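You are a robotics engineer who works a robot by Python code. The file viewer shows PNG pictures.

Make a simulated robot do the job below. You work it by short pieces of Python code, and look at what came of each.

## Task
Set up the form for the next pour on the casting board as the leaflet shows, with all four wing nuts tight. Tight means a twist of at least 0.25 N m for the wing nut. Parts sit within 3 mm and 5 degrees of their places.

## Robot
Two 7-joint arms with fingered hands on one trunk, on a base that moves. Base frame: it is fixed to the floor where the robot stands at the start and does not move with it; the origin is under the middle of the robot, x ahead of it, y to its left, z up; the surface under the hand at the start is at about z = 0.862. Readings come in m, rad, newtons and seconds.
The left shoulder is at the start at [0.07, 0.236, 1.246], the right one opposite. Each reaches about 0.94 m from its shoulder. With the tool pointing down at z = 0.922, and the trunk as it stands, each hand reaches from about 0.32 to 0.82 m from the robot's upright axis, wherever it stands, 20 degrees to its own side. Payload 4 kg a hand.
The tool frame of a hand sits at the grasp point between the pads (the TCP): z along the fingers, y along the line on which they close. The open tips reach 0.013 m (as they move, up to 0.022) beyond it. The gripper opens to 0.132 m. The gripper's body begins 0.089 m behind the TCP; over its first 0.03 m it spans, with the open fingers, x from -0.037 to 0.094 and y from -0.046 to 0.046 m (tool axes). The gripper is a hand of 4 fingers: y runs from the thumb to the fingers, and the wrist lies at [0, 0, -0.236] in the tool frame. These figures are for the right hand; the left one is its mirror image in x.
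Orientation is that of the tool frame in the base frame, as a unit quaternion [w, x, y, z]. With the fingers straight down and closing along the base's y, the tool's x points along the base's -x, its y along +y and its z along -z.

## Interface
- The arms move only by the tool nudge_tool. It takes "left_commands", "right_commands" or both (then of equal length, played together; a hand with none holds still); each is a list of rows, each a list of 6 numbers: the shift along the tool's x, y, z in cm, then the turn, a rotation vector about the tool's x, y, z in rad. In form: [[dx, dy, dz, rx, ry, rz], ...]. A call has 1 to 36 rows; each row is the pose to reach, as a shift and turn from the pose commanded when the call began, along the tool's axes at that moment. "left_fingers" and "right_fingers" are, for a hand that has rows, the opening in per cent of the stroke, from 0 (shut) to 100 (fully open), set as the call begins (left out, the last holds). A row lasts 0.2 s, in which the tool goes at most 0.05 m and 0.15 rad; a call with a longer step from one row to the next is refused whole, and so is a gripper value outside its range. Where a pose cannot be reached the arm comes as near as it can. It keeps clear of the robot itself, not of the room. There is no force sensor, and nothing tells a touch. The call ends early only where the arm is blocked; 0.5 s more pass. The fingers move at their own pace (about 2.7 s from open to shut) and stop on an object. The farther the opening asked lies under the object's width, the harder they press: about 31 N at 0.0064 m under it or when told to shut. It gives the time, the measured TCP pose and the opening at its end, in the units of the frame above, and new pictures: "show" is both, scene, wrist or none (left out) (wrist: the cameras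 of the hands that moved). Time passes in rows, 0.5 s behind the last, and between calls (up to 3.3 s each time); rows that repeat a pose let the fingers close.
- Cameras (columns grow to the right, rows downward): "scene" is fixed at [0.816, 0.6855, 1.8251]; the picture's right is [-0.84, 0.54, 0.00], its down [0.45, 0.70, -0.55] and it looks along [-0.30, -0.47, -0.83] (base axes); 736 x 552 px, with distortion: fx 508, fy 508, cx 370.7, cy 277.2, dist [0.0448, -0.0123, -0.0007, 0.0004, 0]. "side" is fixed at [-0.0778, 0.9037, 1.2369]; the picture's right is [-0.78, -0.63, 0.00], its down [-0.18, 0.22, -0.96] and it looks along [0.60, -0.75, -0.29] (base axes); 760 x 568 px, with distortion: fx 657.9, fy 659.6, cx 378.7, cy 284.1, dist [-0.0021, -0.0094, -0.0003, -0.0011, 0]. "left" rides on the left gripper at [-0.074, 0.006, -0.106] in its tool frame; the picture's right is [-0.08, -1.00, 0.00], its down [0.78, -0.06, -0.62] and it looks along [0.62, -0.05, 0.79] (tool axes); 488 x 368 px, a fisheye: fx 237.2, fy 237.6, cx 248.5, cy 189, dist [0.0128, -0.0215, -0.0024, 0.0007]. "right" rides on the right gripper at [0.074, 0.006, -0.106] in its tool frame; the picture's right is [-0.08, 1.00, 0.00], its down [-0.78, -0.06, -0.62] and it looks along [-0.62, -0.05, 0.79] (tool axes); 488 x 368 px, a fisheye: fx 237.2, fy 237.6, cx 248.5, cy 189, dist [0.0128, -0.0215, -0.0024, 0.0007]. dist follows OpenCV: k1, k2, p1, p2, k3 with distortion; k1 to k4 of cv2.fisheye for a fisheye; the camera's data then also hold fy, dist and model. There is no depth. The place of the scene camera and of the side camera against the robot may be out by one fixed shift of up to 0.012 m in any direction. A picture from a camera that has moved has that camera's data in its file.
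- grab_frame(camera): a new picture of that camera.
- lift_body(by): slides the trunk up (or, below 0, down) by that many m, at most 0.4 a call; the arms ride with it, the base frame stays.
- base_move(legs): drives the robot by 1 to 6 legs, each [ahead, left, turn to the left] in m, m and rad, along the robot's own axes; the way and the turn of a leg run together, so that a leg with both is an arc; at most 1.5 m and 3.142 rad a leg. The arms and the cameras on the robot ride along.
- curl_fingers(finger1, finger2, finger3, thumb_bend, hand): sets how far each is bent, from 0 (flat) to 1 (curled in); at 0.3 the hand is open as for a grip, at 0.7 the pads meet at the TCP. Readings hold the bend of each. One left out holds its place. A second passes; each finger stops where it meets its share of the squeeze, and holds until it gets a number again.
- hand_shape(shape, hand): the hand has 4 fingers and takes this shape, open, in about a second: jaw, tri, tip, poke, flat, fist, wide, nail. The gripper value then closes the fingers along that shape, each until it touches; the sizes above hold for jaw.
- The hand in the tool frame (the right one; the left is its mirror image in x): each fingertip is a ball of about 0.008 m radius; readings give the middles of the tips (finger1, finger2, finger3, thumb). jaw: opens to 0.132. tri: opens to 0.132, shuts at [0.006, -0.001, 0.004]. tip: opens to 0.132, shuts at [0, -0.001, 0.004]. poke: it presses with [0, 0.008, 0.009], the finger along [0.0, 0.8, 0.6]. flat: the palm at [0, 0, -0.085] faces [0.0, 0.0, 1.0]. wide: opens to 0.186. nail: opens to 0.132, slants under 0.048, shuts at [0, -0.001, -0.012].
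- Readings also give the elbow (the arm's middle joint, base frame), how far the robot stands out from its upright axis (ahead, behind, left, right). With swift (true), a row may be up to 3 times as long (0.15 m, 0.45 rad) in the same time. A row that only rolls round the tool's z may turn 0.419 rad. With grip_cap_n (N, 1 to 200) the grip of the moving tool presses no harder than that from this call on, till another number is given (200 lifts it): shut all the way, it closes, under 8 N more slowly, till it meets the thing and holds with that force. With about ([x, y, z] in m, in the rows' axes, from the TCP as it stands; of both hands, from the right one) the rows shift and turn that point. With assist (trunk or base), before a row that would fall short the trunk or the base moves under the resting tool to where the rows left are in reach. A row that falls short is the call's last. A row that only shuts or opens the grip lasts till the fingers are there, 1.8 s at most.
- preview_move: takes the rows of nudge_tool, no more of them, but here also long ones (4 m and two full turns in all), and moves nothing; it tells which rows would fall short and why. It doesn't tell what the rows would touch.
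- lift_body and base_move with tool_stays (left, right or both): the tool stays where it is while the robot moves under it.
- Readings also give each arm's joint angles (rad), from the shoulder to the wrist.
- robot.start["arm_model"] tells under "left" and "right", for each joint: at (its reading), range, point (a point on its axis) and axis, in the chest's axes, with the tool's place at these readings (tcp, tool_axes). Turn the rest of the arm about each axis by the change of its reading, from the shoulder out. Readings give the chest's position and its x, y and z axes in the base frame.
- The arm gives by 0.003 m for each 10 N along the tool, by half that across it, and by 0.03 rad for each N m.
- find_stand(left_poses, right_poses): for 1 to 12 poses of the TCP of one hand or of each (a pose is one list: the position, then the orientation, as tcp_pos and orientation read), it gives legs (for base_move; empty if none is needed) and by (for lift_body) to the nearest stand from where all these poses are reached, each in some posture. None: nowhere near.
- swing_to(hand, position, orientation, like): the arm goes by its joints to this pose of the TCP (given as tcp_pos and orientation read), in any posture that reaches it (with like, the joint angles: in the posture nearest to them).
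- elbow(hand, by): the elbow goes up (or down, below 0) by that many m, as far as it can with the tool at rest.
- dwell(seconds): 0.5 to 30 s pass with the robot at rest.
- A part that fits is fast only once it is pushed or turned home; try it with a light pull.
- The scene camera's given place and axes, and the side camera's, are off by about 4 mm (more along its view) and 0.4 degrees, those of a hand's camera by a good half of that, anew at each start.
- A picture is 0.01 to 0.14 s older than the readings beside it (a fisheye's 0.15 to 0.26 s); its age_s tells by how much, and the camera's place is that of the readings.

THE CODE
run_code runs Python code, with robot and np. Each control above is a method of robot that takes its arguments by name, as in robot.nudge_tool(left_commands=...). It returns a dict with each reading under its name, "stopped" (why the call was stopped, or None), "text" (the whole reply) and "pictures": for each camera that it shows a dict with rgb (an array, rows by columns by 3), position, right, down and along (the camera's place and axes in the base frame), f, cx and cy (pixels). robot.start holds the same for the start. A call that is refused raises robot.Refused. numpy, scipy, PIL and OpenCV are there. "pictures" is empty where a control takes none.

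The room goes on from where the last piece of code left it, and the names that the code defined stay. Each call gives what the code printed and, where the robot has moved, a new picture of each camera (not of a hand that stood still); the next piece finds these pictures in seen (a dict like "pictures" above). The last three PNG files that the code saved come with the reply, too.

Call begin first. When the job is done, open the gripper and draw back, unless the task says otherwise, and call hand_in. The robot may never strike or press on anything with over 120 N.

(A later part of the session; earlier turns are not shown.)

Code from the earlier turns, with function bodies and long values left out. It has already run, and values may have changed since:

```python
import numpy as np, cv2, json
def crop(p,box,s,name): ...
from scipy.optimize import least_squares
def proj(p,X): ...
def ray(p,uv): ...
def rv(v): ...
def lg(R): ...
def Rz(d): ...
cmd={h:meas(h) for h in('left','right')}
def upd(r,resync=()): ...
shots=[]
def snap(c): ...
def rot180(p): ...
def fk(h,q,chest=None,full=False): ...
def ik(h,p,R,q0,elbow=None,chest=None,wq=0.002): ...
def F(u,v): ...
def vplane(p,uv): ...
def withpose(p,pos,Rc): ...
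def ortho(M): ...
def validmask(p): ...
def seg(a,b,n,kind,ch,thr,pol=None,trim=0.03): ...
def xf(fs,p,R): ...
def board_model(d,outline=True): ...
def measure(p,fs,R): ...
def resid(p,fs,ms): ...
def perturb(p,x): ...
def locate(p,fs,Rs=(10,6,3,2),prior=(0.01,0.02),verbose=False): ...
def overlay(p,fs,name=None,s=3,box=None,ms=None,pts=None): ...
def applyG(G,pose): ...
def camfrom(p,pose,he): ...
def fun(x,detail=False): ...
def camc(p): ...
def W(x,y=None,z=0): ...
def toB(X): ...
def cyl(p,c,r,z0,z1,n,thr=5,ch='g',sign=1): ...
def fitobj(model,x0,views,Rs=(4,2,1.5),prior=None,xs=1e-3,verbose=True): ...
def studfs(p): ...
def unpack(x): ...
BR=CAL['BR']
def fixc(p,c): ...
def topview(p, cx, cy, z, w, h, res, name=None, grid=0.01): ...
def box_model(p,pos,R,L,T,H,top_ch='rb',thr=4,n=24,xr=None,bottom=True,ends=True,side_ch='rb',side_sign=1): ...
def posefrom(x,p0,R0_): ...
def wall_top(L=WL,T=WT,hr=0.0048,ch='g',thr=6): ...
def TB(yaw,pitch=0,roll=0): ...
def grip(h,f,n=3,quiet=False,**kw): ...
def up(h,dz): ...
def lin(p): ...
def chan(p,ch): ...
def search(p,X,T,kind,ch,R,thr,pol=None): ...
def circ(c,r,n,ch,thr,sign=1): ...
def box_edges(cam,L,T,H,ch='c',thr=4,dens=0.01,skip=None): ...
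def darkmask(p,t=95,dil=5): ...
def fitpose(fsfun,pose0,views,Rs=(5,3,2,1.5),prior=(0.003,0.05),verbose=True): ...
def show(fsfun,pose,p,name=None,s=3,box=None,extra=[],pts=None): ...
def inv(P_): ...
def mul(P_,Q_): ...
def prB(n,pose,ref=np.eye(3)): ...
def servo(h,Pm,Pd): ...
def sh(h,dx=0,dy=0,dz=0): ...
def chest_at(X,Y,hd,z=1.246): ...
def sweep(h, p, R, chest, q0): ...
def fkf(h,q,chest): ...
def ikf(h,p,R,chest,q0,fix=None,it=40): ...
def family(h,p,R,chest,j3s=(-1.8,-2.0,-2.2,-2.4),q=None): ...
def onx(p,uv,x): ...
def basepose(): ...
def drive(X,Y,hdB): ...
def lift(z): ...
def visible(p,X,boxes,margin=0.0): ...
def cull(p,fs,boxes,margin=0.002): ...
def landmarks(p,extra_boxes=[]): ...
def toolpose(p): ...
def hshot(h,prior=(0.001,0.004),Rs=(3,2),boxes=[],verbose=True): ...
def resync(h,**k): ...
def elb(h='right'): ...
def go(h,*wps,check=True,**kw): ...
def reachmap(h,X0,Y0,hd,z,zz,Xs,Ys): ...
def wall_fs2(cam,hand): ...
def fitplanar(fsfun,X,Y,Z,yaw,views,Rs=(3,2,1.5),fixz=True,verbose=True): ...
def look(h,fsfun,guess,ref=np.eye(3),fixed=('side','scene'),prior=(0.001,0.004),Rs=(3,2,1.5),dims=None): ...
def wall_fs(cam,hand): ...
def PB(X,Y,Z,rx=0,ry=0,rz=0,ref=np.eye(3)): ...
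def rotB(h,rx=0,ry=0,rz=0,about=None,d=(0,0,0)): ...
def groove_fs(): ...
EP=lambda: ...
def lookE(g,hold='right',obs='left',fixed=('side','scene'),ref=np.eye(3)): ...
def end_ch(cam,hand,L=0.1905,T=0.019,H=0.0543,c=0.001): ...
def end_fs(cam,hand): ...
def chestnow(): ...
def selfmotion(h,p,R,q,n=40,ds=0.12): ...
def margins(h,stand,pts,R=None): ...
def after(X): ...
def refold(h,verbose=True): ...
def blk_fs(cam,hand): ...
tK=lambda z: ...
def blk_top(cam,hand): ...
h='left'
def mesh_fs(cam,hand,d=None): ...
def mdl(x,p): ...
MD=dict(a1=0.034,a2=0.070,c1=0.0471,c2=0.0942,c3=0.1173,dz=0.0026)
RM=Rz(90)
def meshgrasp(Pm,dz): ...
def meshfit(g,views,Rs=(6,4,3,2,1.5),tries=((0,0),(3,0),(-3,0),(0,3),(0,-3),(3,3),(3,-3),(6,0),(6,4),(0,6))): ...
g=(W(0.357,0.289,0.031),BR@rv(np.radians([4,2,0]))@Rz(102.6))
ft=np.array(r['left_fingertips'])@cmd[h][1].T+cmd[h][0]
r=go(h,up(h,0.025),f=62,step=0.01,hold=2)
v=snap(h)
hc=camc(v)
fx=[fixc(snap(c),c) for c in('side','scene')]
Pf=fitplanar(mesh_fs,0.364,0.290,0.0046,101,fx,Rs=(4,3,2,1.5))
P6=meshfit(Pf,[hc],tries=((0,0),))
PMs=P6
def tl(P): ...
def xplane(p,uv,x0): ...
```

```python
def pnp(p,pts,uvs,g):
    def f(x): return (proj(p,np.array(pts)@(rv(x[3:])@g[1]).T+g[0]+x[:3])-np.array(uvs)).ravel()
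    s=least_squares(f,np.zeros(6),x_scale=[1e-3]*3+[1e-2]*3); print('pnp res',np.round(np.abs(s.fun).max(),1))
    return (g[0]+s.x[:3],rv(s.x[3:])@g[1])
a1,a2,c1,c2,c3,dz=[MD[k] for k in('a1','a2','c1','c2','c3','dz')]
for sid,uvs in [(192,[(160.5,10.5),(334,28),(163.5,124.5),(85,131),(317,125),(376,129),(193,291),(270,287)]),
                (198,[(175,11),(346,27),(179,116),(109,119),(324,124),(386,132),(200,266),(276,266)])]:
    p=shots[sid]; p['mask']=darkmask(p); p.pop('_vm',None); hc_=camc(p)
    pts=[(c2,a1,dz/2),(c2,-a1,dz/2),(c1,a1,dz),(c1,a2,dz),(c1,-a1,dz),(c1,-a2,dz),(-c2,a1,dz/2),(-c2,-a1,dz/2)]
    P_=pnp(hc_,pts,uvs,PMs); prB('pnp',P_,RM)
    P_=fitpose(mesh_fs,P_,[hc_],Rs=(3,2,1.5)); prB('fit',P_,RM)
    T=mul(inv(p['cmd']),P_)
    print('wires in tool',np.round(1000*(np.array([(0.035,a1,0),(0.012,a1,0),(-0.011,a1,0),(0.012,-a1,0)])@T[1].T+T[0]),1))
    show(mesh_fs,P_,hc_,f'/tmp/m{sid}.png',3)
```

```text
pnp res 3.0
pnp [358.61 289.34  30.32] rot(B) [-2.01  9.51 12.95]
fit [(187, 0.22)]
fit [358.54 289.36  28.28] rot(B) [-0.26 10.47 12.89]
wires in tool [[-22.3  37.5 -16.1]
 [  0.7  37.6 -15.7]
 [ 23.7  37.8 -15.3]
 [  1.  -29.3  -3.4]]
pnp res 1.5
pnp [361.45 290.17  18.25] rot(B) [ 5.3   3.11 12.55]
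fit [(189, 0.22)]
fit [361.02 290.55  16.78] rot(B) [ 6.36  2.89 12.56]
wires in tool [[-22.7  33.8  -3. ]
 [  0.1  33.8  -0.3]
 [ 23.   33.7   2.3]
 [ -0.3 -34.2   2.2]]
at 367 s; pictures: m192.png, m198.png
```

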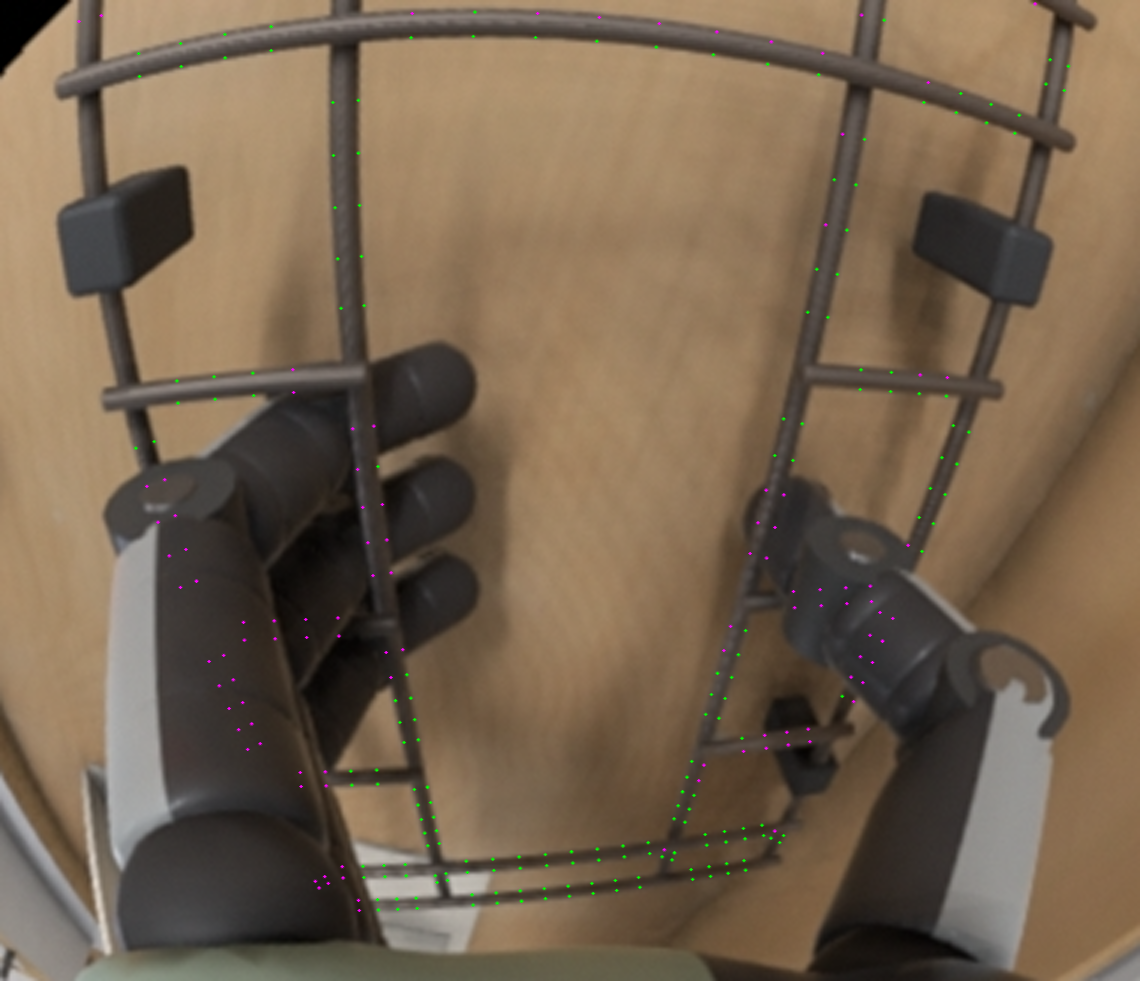

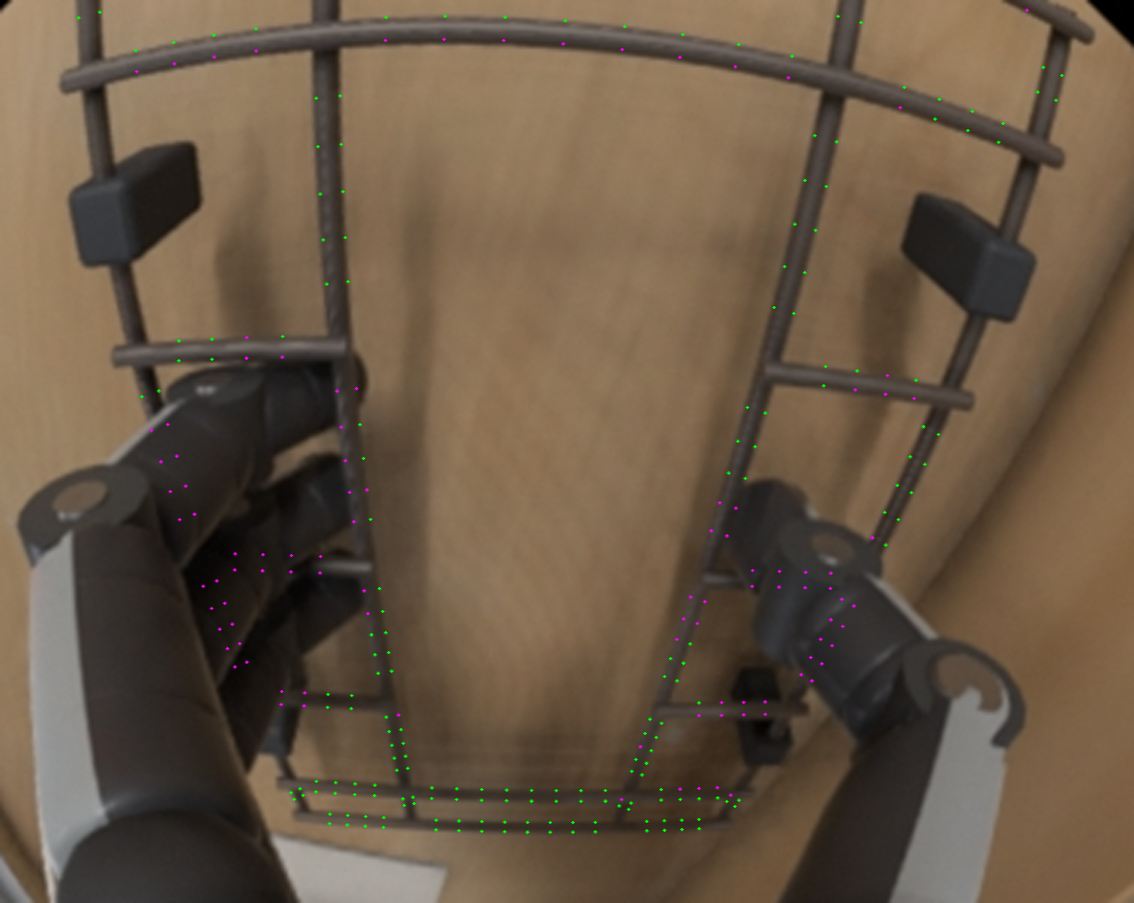

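```python
def meshgrasp(Pm,dz,roll=1.3,off=0.0118):
    Rg=TB(90+np.degrees(lg(BR.T@Pm[1]@RM.T))[2])@rv([np.radians(roll),0,0])
    return (Pm[0]+Pm[1]@np.array([off,0,0])+Rg@np.array([0,0.0005,0])+[0,0,dz],Rg)
g=meshgrasp(PMs,0.004,roll=-1.3); print((g[1]@np.array([0,-0.04,0]))[2])
def mstate(g,r,tag='',save='/tmp/a.png',tries=((0,0),)):
    v=snap(h); v['mask']=darkmask(v); hc=camc(v)
    P_=meshfit(g,[hc],tries=tries); prB(tag+' mesh',P_,RM)
    T=mul(inv(cmd[h]),P_); x0=(inv(T)[0])[0]
    print(' wires in tool',np.round(1000*(np.array([(x0+0.023,a1,0),(x0-0.023,a1,0),(x0,-a1,0)])@T[1].T+T[0]),1).tolist(),'off',round(x0*1000,1))
    print(' tips',np.round(1000*np.array(r['left_fingertips']),1).tolist(),'w',r['left_gripper_width'])
    if save: show(mesh_fs,P_,hc,save,2)
    return P_
roll=-1.3 if (g[1]@np.array([0,-0.04,0]))[2]<0 else 1.3
r=go(h,meshgrasp(PMs,0.02,roll),step=0.01)
PMs=mstate(PMs,r,'20')
r=go(h,meshgrasp(PMs,0.0042,roll),step=0.004)
PMs=mstate(PMs,r,'4')
```

```text
-0.0009074933429112543
t=367.8 left: p=[0.8018 0.4069 0.8942] err_mm=[ 0.2 -0.4  0.3] rot_err=[-0.1  -0.01 -0.37] w=0.0797 elbow=[0.5346, 0.4768, 1.3057] q=[1.534, 0.62, -2.185, 0.705, -1.115, 0.463, -0.794] chestz=1.3336
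score 156
20 mesh [363.73 292.6    4.9 ] rot(B) [ 0.15  0.3  11.2 ]
 wires in tool [[-23.0, 34.8, 20.7], [23.0, 34.7, 20.8], [-0.1, -33.2, 19.6]] off 11.7
 tips [[-22.9, 49.3, 4.4], [0.7, 49.0, 4.6], [22.5, 48.1, 5.3], [0.1, -49.9, 4.1]] w 0.0797
t=369.0 left: p=[0.7996 0.4069 0.8781] err_mm=[-0.3 -0.4  0.1] rot_err=[-0.03  0.08 -0.32] w=0.0797 elbow=[0.5358, 0.4755, 1.2949] q=[1.499, 0.609, -2.182, 0.682, -1.091, 0.464, -0.787] chestz=1.3336
score 150
4 mesh [364.15 292.62   3.2 ] rot(B) [ 0.12  0.04 11.19]
 wires in tool [[-23.0, 32.9, 6.6], [23.0, 32.9, 6.7], [-0.0, -35.0, 5.1]] off 11.9
 tips [[-22.9, 49.3, 4.4], [0.7, 49.0, 4.6], [22.5, 48.1, 5.3], [0.1, -49.9, 4.1]] w 0.0797
at 369 s; pictures: scene, left, side, a.png
```

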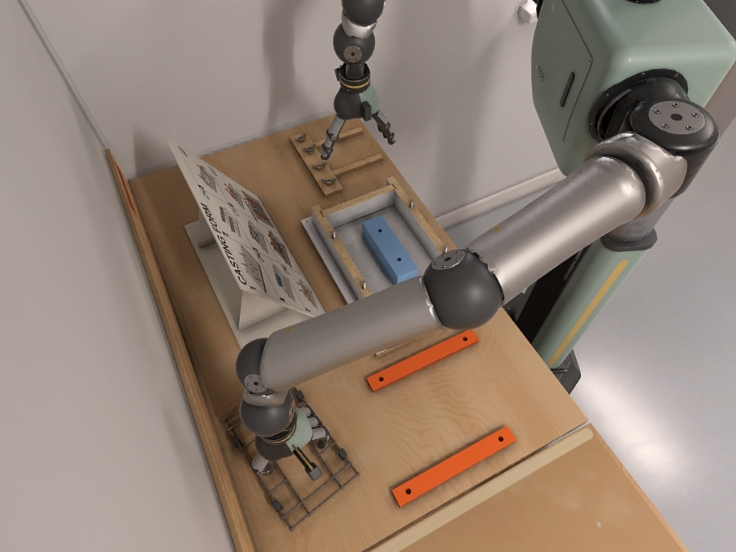

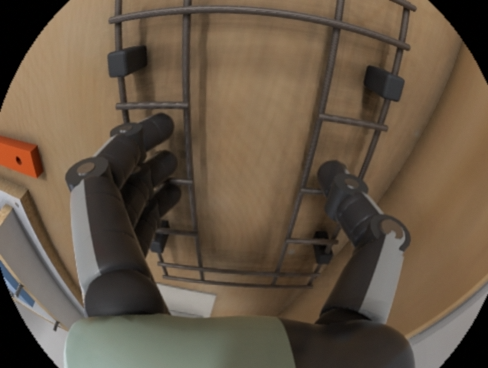

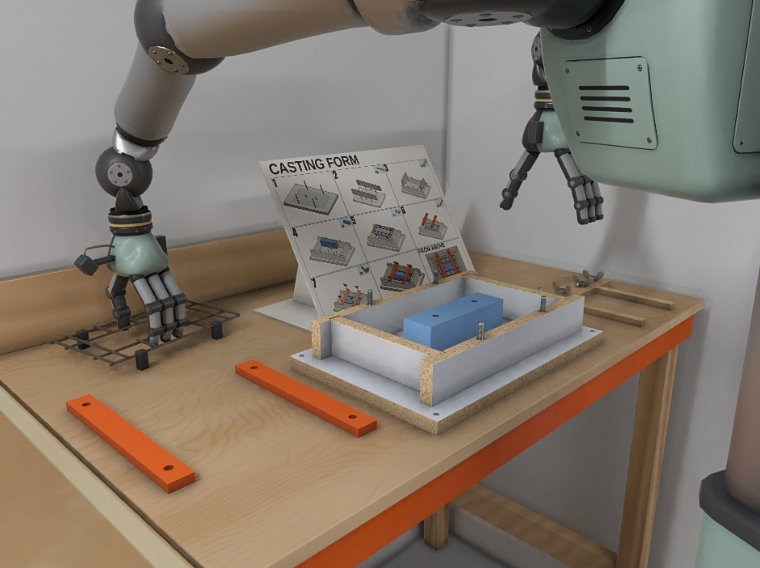

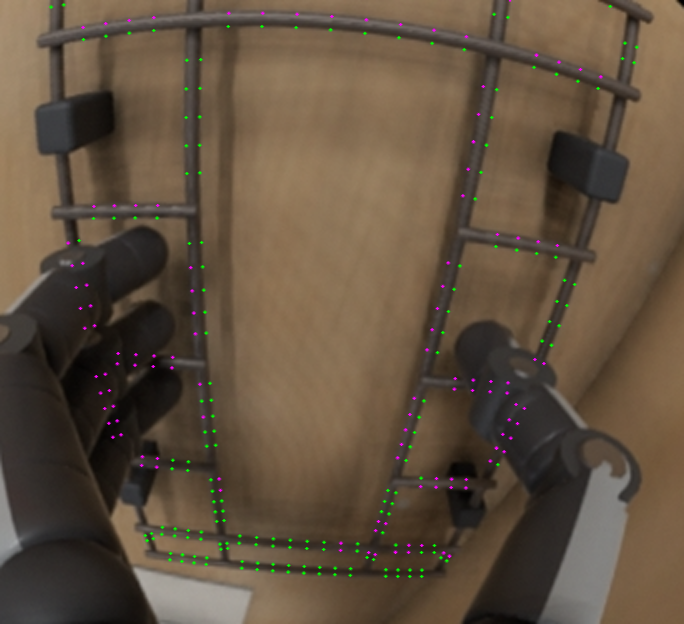

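```python
vs=[camc(shots[i]) for i in range(len(shots)) if i>=204 and shots[i]['cam']=='left']
print(len(vs))
for wr in (0.0015,0.0018,0.002,0.0022):
    WR=wr
    for p in vs:
        P_=fitpose(mesh_fs,PMs,[p],Rs=(3,2,1.5)); prB(f'{wr}',P_,RM)
```

```text
3
fit [(192, 0.24)]
0.0015 [365.53 292.7    4.97] rot(B) [ 0.4  -0.   11.09]
fit [(179, 0.27)]
0.0015 [363.89 292.52   4.84] rot(B) [ 0.17  0.29 11.2 ]
fit [(164, 0.21)]
0.0015 [364.27 292.53   3.14] rot(B) [ 0.17 -0.03 11.18]
fit [(212, 0.18)]
0.0018 [365.14 292.99   5.05] rot(B) [ 0.2   0.06 11.1 ]
fit [(205, 0.22)]
0.0018 [363.44 292.77   4.9 ] rot(B) [ 0.08  0.17 11.26]
fit [(188, 0.2)]
0.0018 [363.9  292.83   3.24] rot(B) [ 0.06  0.01 11.23]
fit [(213, 0.14)]
0.002 [364.94 293.15   5.17] rot(B) [ 0.13 -0.01 11.07]
fit [(203, 0.19)]
0.002 [363.26 292.97   4.98] rot(B) [ 0.01  0.11 11.19]
fit [(187, 0.17)]
0.002 [363.71 292.97   3.27] rot(B) [-0.   -0.04 11.19]
fit [(210, 0.19)]
0.0022 [364.71 293.19   5.27] rot(B) [ 0.04 -0.01 11.01]
fit [(195, 0.21)]
0.0022 [363.01 292.92   5.03] rot(B) [-0.04  0.06 11.15]
fit [(189, 0.22)]
0.0022 [363.46 292.88   3.24] rot(B) [-0.06 -0.14 11.16]
at 369 s; pictures: none, as the robot has not moved
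```

```python
WR=0.002
PMs=mstate(PMs,r,'rest',save=None); print(shots[-1].get('age_s'))
r=go(h,sh(h,0,0,-2.0),hold=2)
PMs=mstate(PMs,r,'-2',save=None)
```

```text
score 186
rest mesh [363.71 292.97   3.27] rot(B) [-0.   -0.04 11.19]
 wires in tool [[-23.0, 33.3, 6.7], [23.0, 33.3, 6.7], [0.0, -34.7, 5.1]] off 11.4
 tips [[-22.9, 49.3, 4.4], [0.7, 49.0, 4.6], [22.5, 48.1, 5.3], [0.1, -49.9, 4.1]] w 0.0797
0.191
t=370.1 left: p=[0.8002 0.4069 0.8759] err_mm=[ 0.3 -0.4 -0.1] rot_err=[-0.1  -0.01 -0.32] w=0.0814 elbow=[0.5385, 0.4742, 1.2942] q=[1.496, 0.606, -2.183, 0.677, -1.087, 0.466, -0.789] chestz=1.3336
score 195
-2 mesh [363.41 292.7    4.75] rot(B) [ 0.01 -0.03 11.17]
 wires in tool [[-23.0, 33.7, 3.2], [23.0, 33.7, 3.2], [0.0, -34.3, 1.6]] off 11.6
 tips [[-22.9, 49.3, 4.4], [0.7, 49.0, 4.6], [22.5, 48.1, 5.3], [0.1, -51.1, 3.7]] w 0.0814
at 370 s; pictures: scene, side
```

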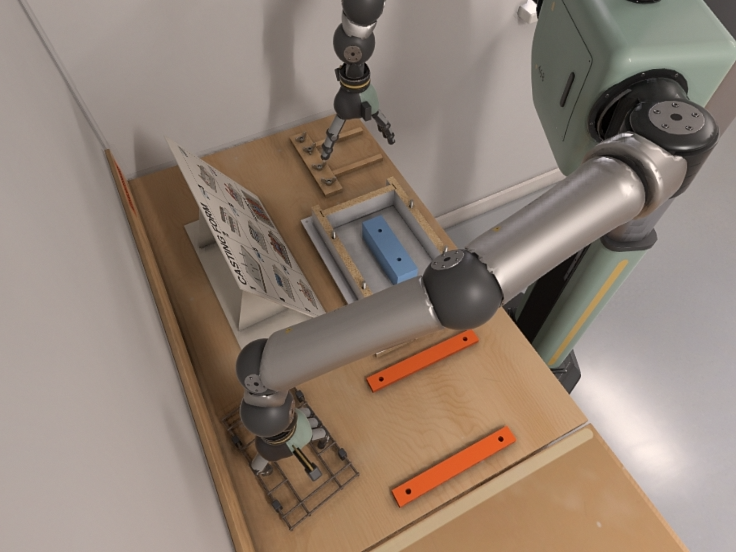

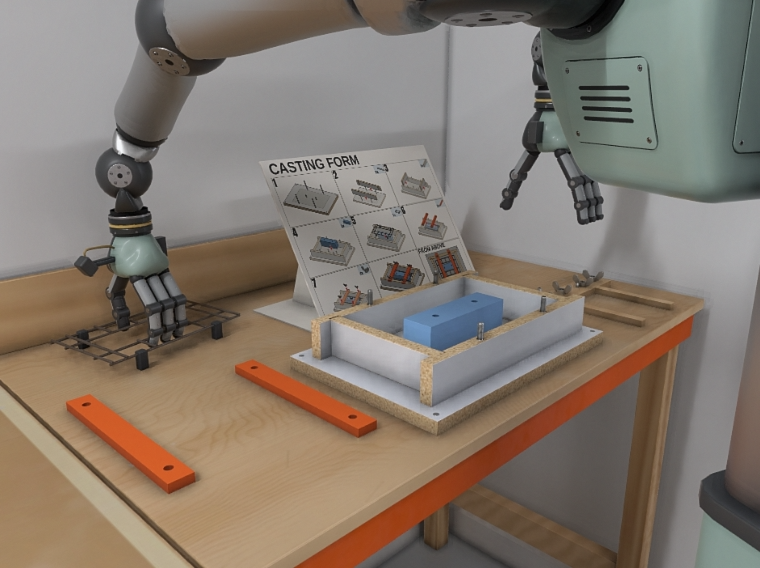

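```python
r=go(h,sh(h,0,0,1.4),hold=1)
r=grip(h,57,n=3,grip_cap_n=8)
PMs=mstate(PMs,r,'57',save=None)
r=grip(h,0,n=6,grip_cap_n=8)
P1=mstate(PMs,r,'8N',save=None)
r=upd(robot.dwell(seconds=4))
P1=mstate(P1,r,'dwell')
```

```text
t=370.6 left: p=[0.8006 0.4072 0.8764] err_mm=[ 0.7 -0.1 -1. ] rot_err=[-0.1  -0.01 -0.32] w=0.0814 elbow=[0.5382, 0.4738, 1.2943] q=[1.496, 0.606, -2.185, 0.675, -1.087, 0.468, -0.791] chestz=1.3336
w 0.0764 [[-0.0225, 0.046, 0.0059], [-0.0001, 0.0461, 0.0049], [0.0225, 0.0462, 0.0054], [0.0, -0.0481, 0.0035]] [0.47, 0.47, 0.47, 0.47]
score 183
57 mesh [362.82 292.26   5.35] rot(B) [ 0.04 -0.01 11.13]
 wires in tool [[-23.0, 34.3, 4.0], [23.0, 34.4, 4.0], [0.0, -33.6, 2.4]] off 12.0
 tips [[-22.5, 46.0, 5.9], [-0.1, 46.1, 4.9], [22.5, 46.2, 5.4], [0.0, -48.1, 3.5]] w 0.0764
w 0.0675 [[-0.0226, 0.0433, 0.0049], [-0.0005, 0.042, 0.0044], [0.0236, 0.0421, 0.0059], [0.0003, -0.0436, 0.0052]] [0.5, 0.5, 0.5, 0.5]
score 179
8N mesh [364.17 292.28   5.65] rot(B) [ 0.01 -0.02 10.97]
 wires in tool [[-23.1, 32.9, 3.6], [22.9, 33.1, 3.7], [0.1, -35.0, 2.1]] off 12.2
 tips [[-22.6, 43.3, 4.9], [-0.5, 42.0, 4.4], [23.6, 42.1, 5.9], [0.3, -43.6, 5.2]] w 0.0675
score 179
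dwell mesh [364.2  292.29   5.67] rot(B) [ 0.02 -0.01 10.95]
 wires in tool [[-23.1, 32.9, 3.6], [22.9, 33.1, 3.6], [0.2, -35.0, 2.1]] off 12.2
 tips [[-22.6, 43.3, 4.9], [-0.5, 42.0, 4.4], [23.6, 42.1, 5.9], [0.3, -43.6, 5.2]] w 0.0675
at 378 s; pictures: scene, left, side, a.png
```

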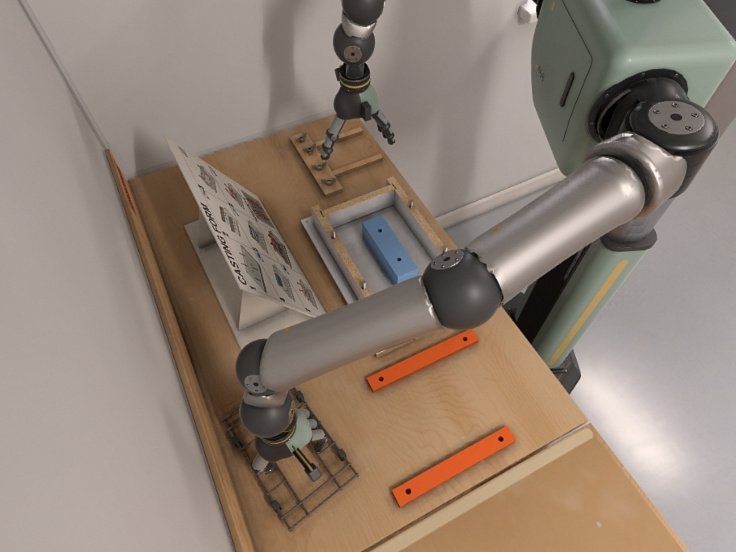

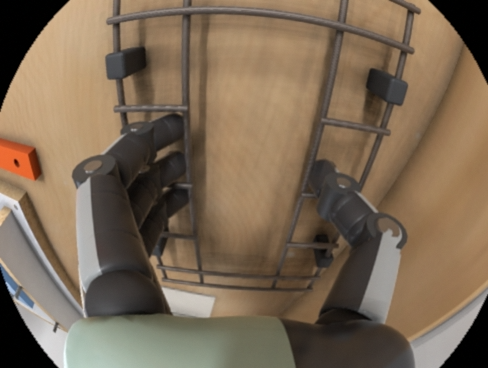

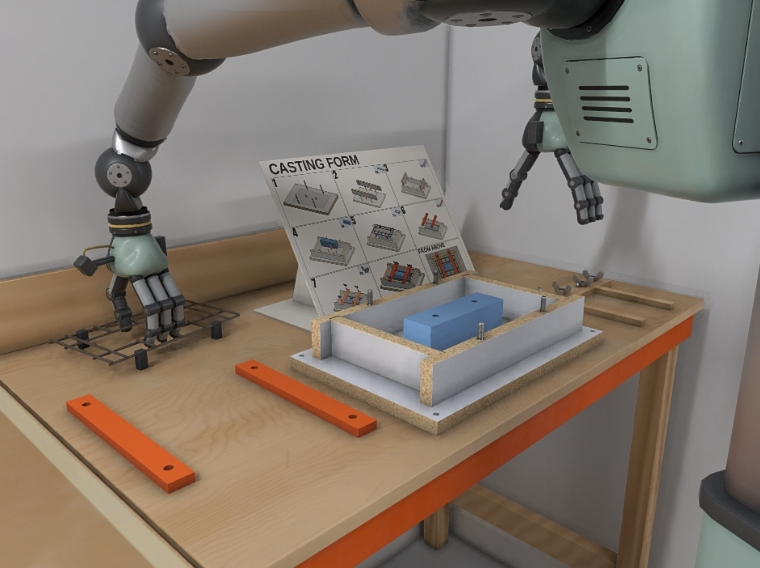

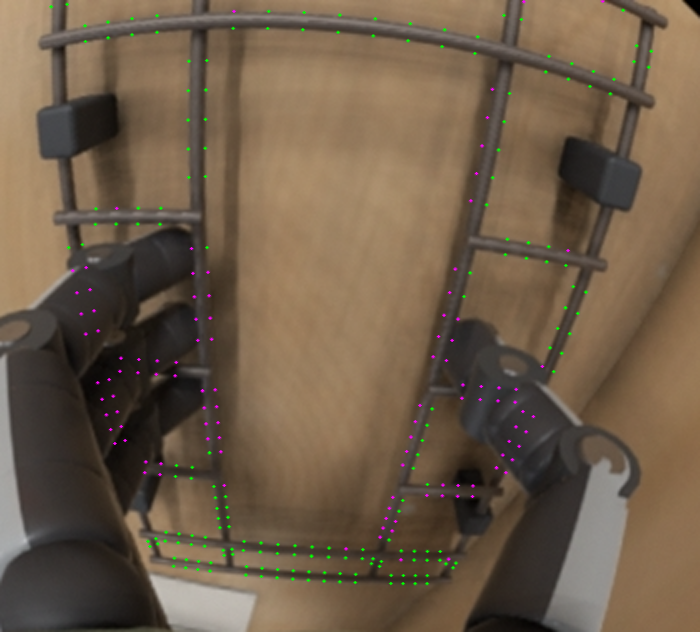

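```python
r=go(h,sh(h,-1,0,6),step=0.002,hold=2)
P1=mstate((P1[0]+[0,0,0.005],P1[1]),r,'lift',save=None,tries=((0,0),(2,0),(4,1)))
r=upd(robot.dwell(seconds=5))
P1=mstate(P1,r,'dwell',tries=((0,0),(2,0)))
crop(snap('side'),(40,230,260,390),4,'/tmp/b.png')
```

```text
t=379.0 left: p=[0.7987 0.407  0.8844] err_mm=[-0.2 -0.4  1. ] rot_err=[-0.1  -0.01 -0.32] w=0.0676 elbow=[0.536, 0.4777, 1.3013] q=[1.517, 0.625, -2.175, 0.716, -1.101, 0.447, -0.785] chestz=1.3336
score 198
lift mesh [363.29 292.26  11.19] rot(B) [ 1.4   0.   10.97]
 wires in tool [[-23.2, 32.8, 3.3], [22.8, 33.0, 4.4], [0.1, -35.1, 2.2]] off 12.3
 tips [[-23.2, 41.3, 5.1], [-0.5, 42.0, 4.4], [23.6, 42.1, 5.9], [0.3, -43.6, 5.2]] w 0.0676
score 199
dwell mesh [363.27 292.25  11.22] rot(B) [ 1.43 -0.02 10.96]
 wires in tool [[-23.2, 32.8, 3.3], [22.8, 33.0, 4.4], [0.1, -35.1, 2.1]] off 12.3
 tips [[-23.2, 41.3, 5.1], [-0.5, 42.0, 4.4], [23.6, 42.1, 5.9], [0.3, -43.6, 5.2]] w 0.0676
at 384 s; pictures: scene, left, side, a.png, b.png
```

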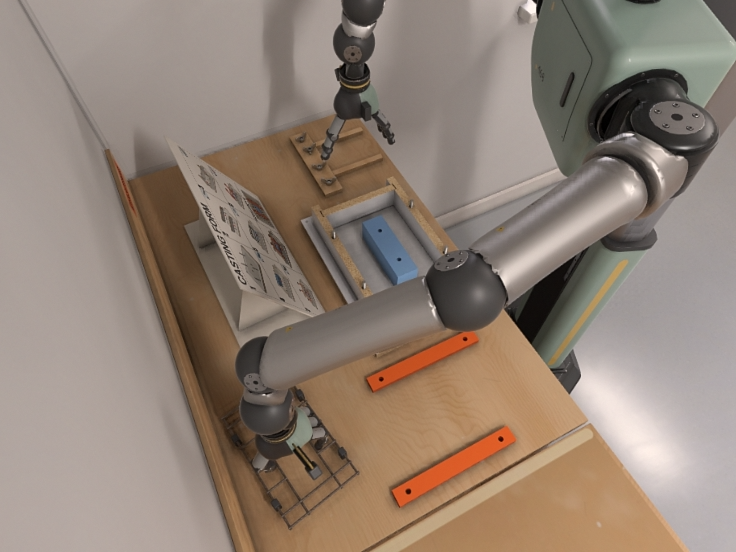

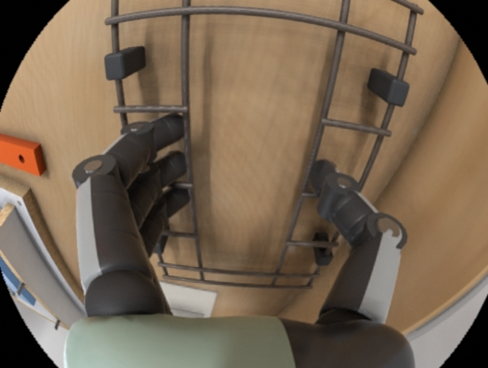

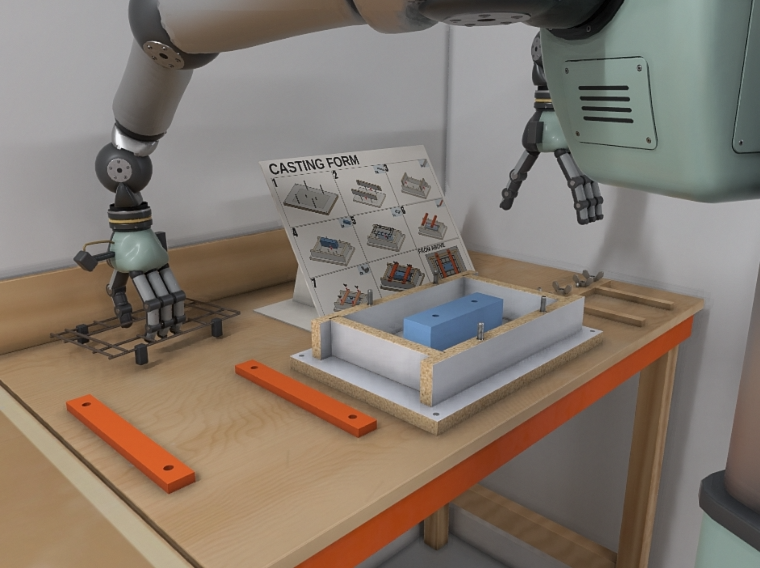

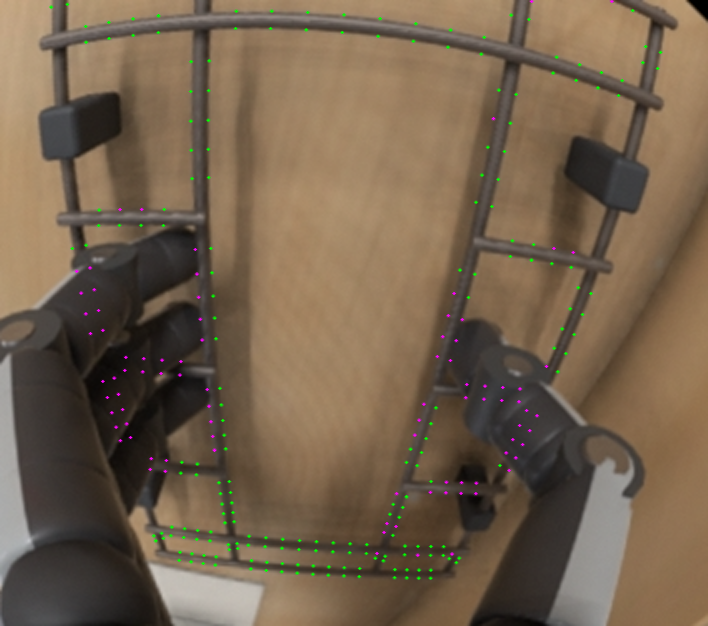

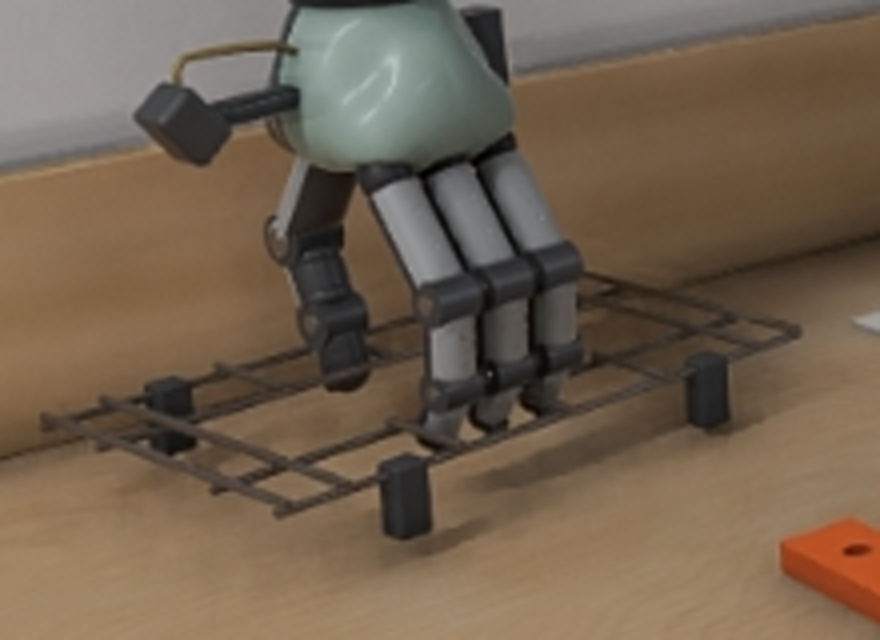

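```python
objM=mul(inv(cmd[h]),P1)
r=go(h,sh(h,-50,5,4),step=0.012,hold=2)
P1=mstate(mul(cmd[h],objM),r,'moved',tries=((0,0),(2,0)))
```

```text
t=385.5 left: p=[0.7485 0.4159 0.8873] err_mm=[-1.1 -1.4 -0.1] rot_err=[-0.1  -0.01 -0.32] w=0.0676 elbow=[0.5237, 0.5512, 1.3203] q=[1.576, 0.841, -2.082, 1.126, -1.119, 0.23, -0.658] chestz=1.3336
score 209
moved mesh [313.27 297.27  15.14] rot(B) [ 1.63 -0.05 10.98]
 wires in tool [[-23.2, 32.8, 3.3], [22.8, 33.0, 4.6], [0.1, -35.1, 2.1]] off 12.3
 tips [[-23.2, 41.3, 5.1], [-0.5, 42.0, 4.4], [23.6, 42.1, 5.9], [0.3, -43.6, 5.2]] w 0.0676
at 386 s; pictures: scene, left, side, a.png
```

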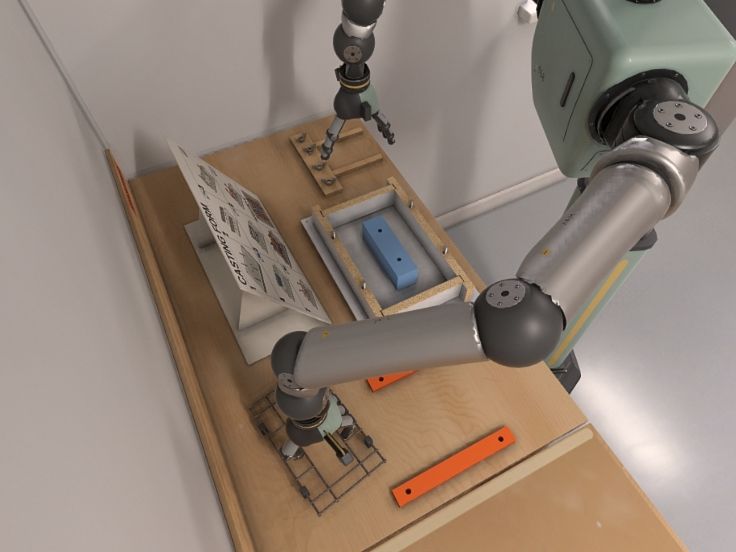

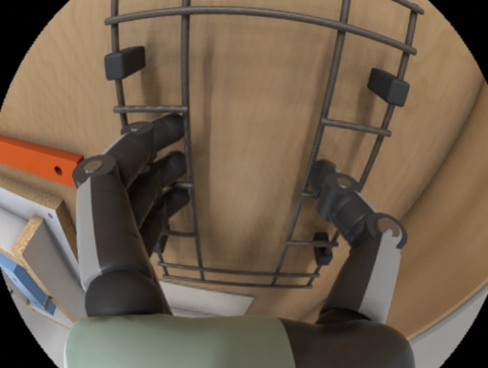

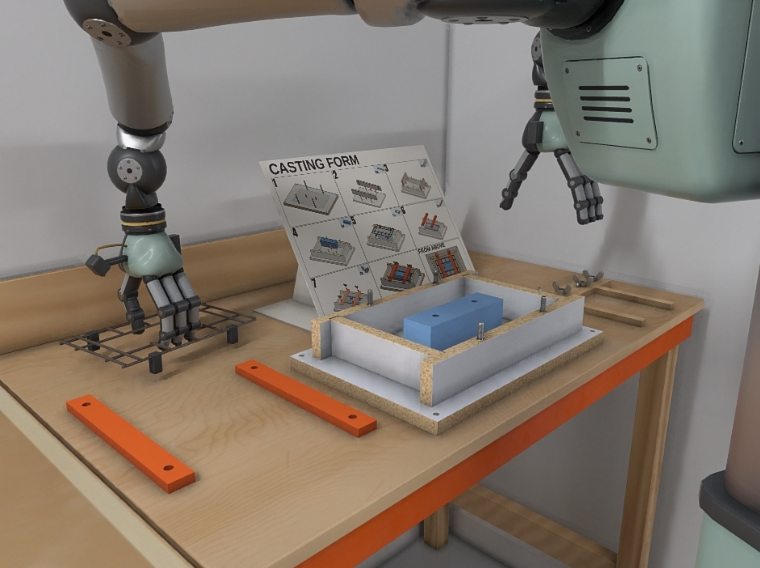

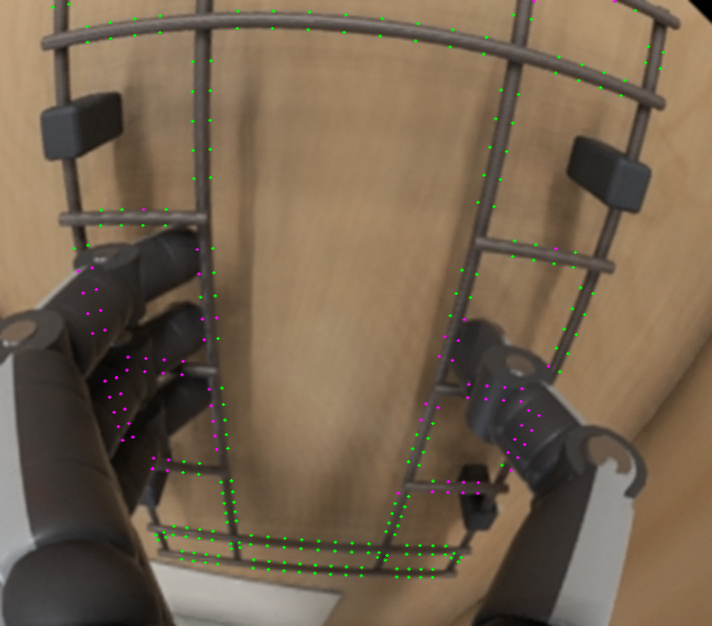

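```python
def smooth(h,tgt,n,hold=2,**kw):
    p0,R0_=cmd[h]; w=lg(R0_.T@tgt[1]); s=(1-np.cos(np.pi*np.arange(1,n+1)/n))/2
    return go(h,*[(p0+(tgt[0]-p0)*k,R0_@rv(w*k)) for k in s],step=0.05,rstep=0.15,hold=hold,**kw)
objM=mul(inv(cmd[h]),P1)
r=smooth(h,mul(PB(270,320,45,0,0,6,RM),inv(objM)),10)
P1=mstate(mul(cmd[h],objM),r,'a',save=None); objM=mul(inv(cmd[h]),P1)
r=smooth(h,mul(PB(10,320,48,0,0,0,RM),inv(objM)),24)
P1=mstate(mul(cmd[h],objM),r,'b'); objM=mul(inv(cmd[h]),P1)
```

```text
t=388.0 left: p=[0.7096 0.4428 0.917 ] err_mm=[-0.2 -1.6  0.1] rot_err=[-0.16  0.28  0.05] w=0.0676 elbow=[0.5018, 0.612, 1.3359] q=[1.665, 1.03, -2.065, 1.384, -1.166, 0.164, -0.702] chestz=1.3348
score 207
a mesh [270.01 319.99  44.92] rot(B) [ 0.35 -0.03  6.01]
 wires in tool [[-23.2, 32.8, 3.2], [22.8, 33.0, 4.7], [0.0, -35.1, 2.1]] off 12.3
 tips [[-23.2, 41.3, 5.1], [-0.5, 42.0, 4.4], [23.6, 42.1, 5.9], [0.3, -43.6, 5.2]] w 0.0676
t=394.1 left: p=[0.4526 0.4697 0.9213] err_mm=[ 0.2 -0.2  1.4] rot_err=[ 0.18  0.04 -0.26] w=0.0676 elbow=[0.3946, 0.7386, 1.3283] q=[1.569, 1.51, -2.007, 2.337, -1.225, -0.262, -0.407] chestz=1.3421
score 176
b mesh [ 10.01 319.97  47.82] rot(B) [ 0.88 -0.08  0.02]
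 wires in tool [[-23.2, 32.8, 2.9], [22.7, 32.9, 5.1], [-0.0, -35.1, 2.1]] off 12.4
 tips [[-23.2, 41.3, 5.1], [-0.5, 42.0, 4.4], [23.6, 42.1, 5.9], [0.3, -43.6, 5.2]] w 0.0676
at 394 s; pictures: scene, left, side, a.png
```

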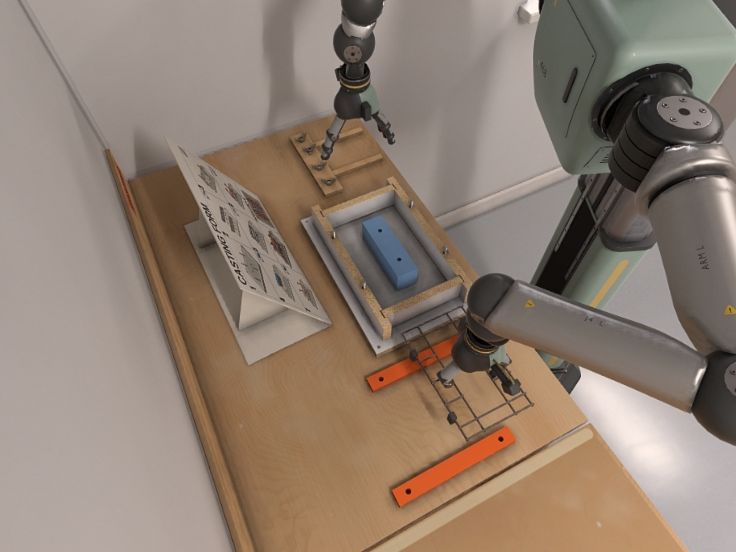

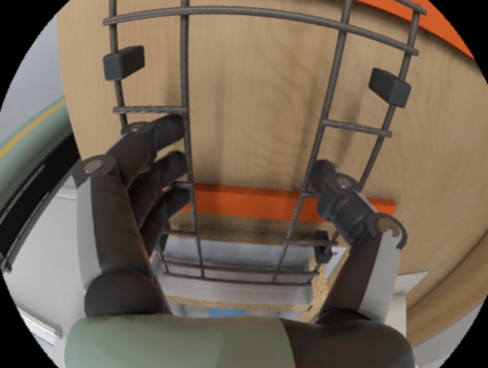

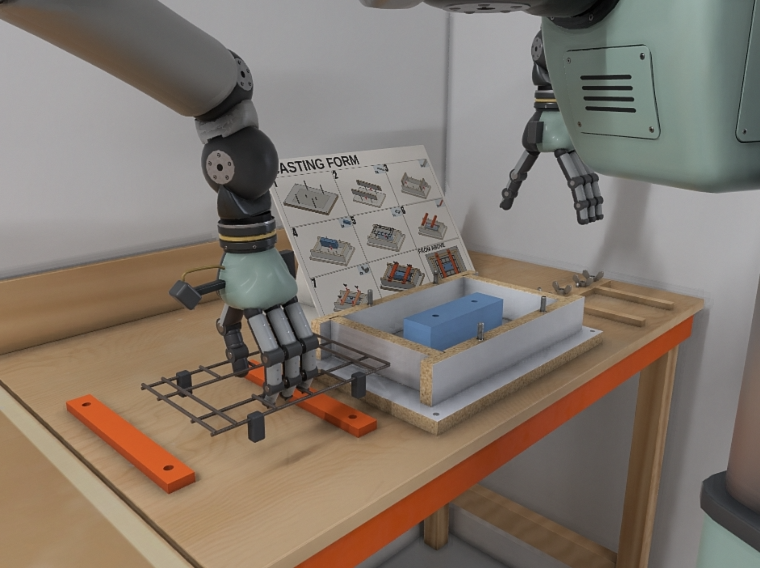

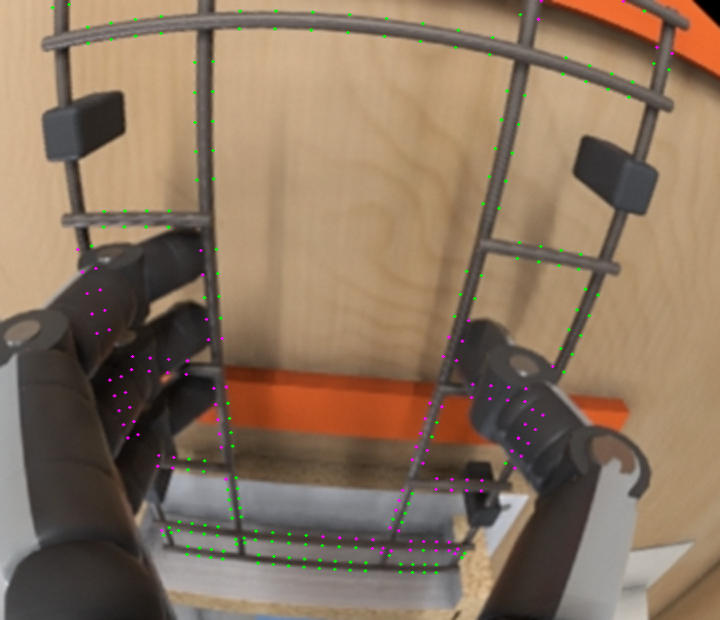

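```python
wp=[]
for k in (1-np.cos(np.pi*np.arange(1,7)/6))/2: wp.append(mul(PB(10,320,48+50*k,0.8-1.3*k,0,0,RM),inv(objM)))
for k in (1-np.cos(np.pi*np.arange(1,19)/18))/2: wp.append(mul(PB(10-10*k,320-320*k,98,-0.5-0.5*k,0,0,RM),inv(objM)))
r=go(h,*wp,step=0.05,hold=2)
P1=mstate(mul(cmd[h],objM),r,'cmd',save=None); objM=mul(inv(cmd[h]),P1)
Pm,hl,fx=look(h,mesh_fs,P1,RM)
show(mesh_fs,Pm,hl,'/tmp/a.png',2,extra=landmarks(hl));
```

```text
t=399.9 left: p=[0.4106 0.1517 0.9705] err_mm=[-0.5 -0.8  0.8] rot_err=[ 0.11  0.03 -0.13] w=0.0672 elbow=[0.5363, 0.4188, 1.3559] q=[1.614, 0.471, -1.838, 2.084, -1.262, -0.089, 0.412] chestz=1.3475
score 136
cmd mesh [-0.02  0.01 97.92] rot(B) [ 0.43 -0.2   0.01]
 wires in tool [[-23.3, 32.9, 2.2], [22.6, 32.9, 5.6], [-0.1, -35.1, 1.7]] off 12.5
 tips [[-23.2, 41.3, 5.1], [-0.7, 41.5, 4.7], [23.6, 42.1, 5.9], [0.3, -43.6, 5.2]] w 0.0672
221 (97, 0.1981101024073114) [-0.1 -1.1  0.7] [-0.02  0.33  0.  ]
fit [(163, 0.31)]
hand  [-0.56 -1.15 98.62] rot(B) [ 0.4   0.24 -0.03]
fit [(111, 0.19), (89, 0.08)]
fixed [-0.61 -0.88 98.38] rot(B) [ 0.54  0.09 -0.15]
fit [(163, 0.31), (112, 0.25), (89, 0.1)]
all   [-0.59 -1.17 98.43] rot(B) [ 0.46  0.11 -0.01]
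at 400 s; pictures: scene, left, side, a.png
```

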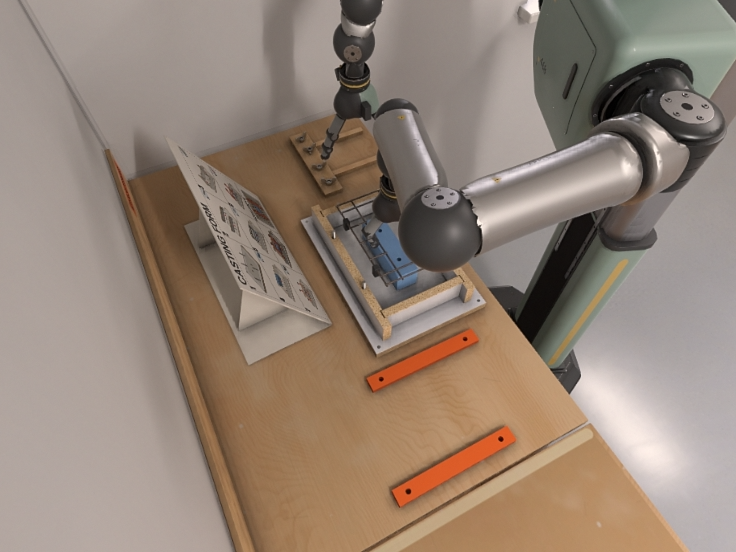

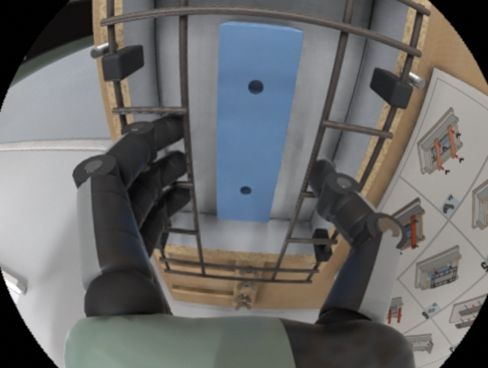

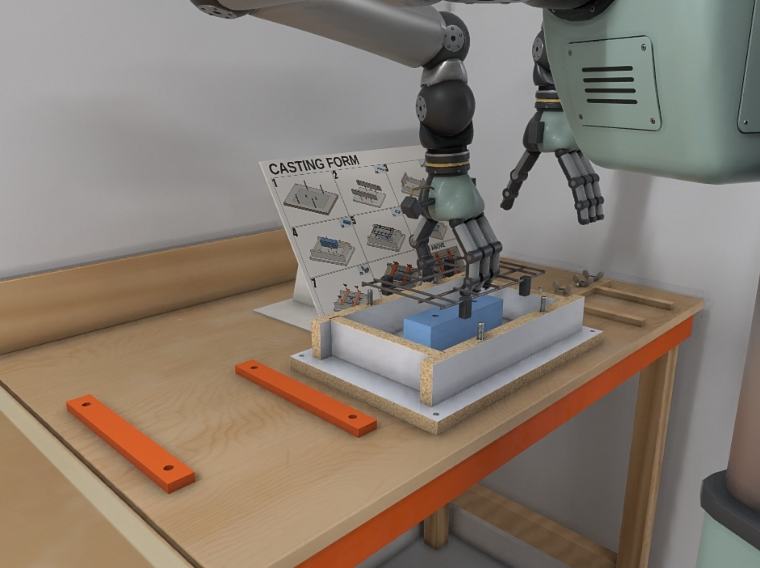

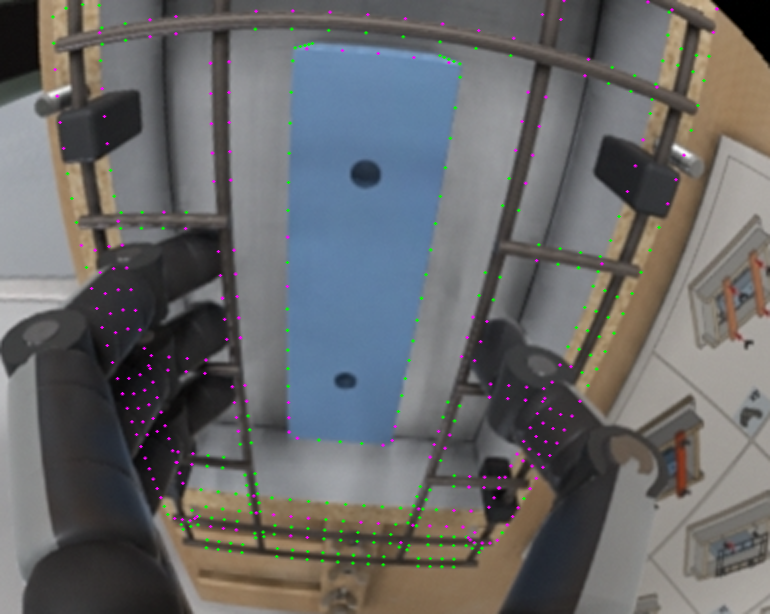

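```python
r=smooth(h,servo(h,Pm,PB(0,0,29.5,-0.4,0,0,RM)),12)
Pm,hl,fx=look(h,mesh_fs,PB(0,0,29.5,0,0,0,RM),RM,fixed=())
show(mesh_fs,Pm,hl,'/tmp/a.png',2,extra=landmarks(hl));
print(r['left_fingertips'])
```

```text
t=402.8 left: p=[0.4103 0.1544 0.9052] err_mm=[-1.5  0.8  4.6] rot_err=[0.43 0.33 0.1 ] w=0.0506 elbow=[0.5352, 0.4158, 1.3187] q=[1.524, 0.454, -1.944, 2.0, -1.143, -0.197, 0.326] chestz=1.3461
224 (24, 0.16858088596887266) [ 0.7 -1.5  0.1] [0.53 0.03 0.02]
fit [(20, 0.17)]
hand  [ 0.56 -0.92 29.51] rot(B) [ 1.37 -0.62  0.48]
[[-0.024, 0.0377, 0.0048], [-0.0004, 0.031, 0.0049], [0.0235, 0.0311, 0.005], [0.0003, -0.0341, 0.0036]]
at 403 s; pictures: scene, left, side, a.png
```

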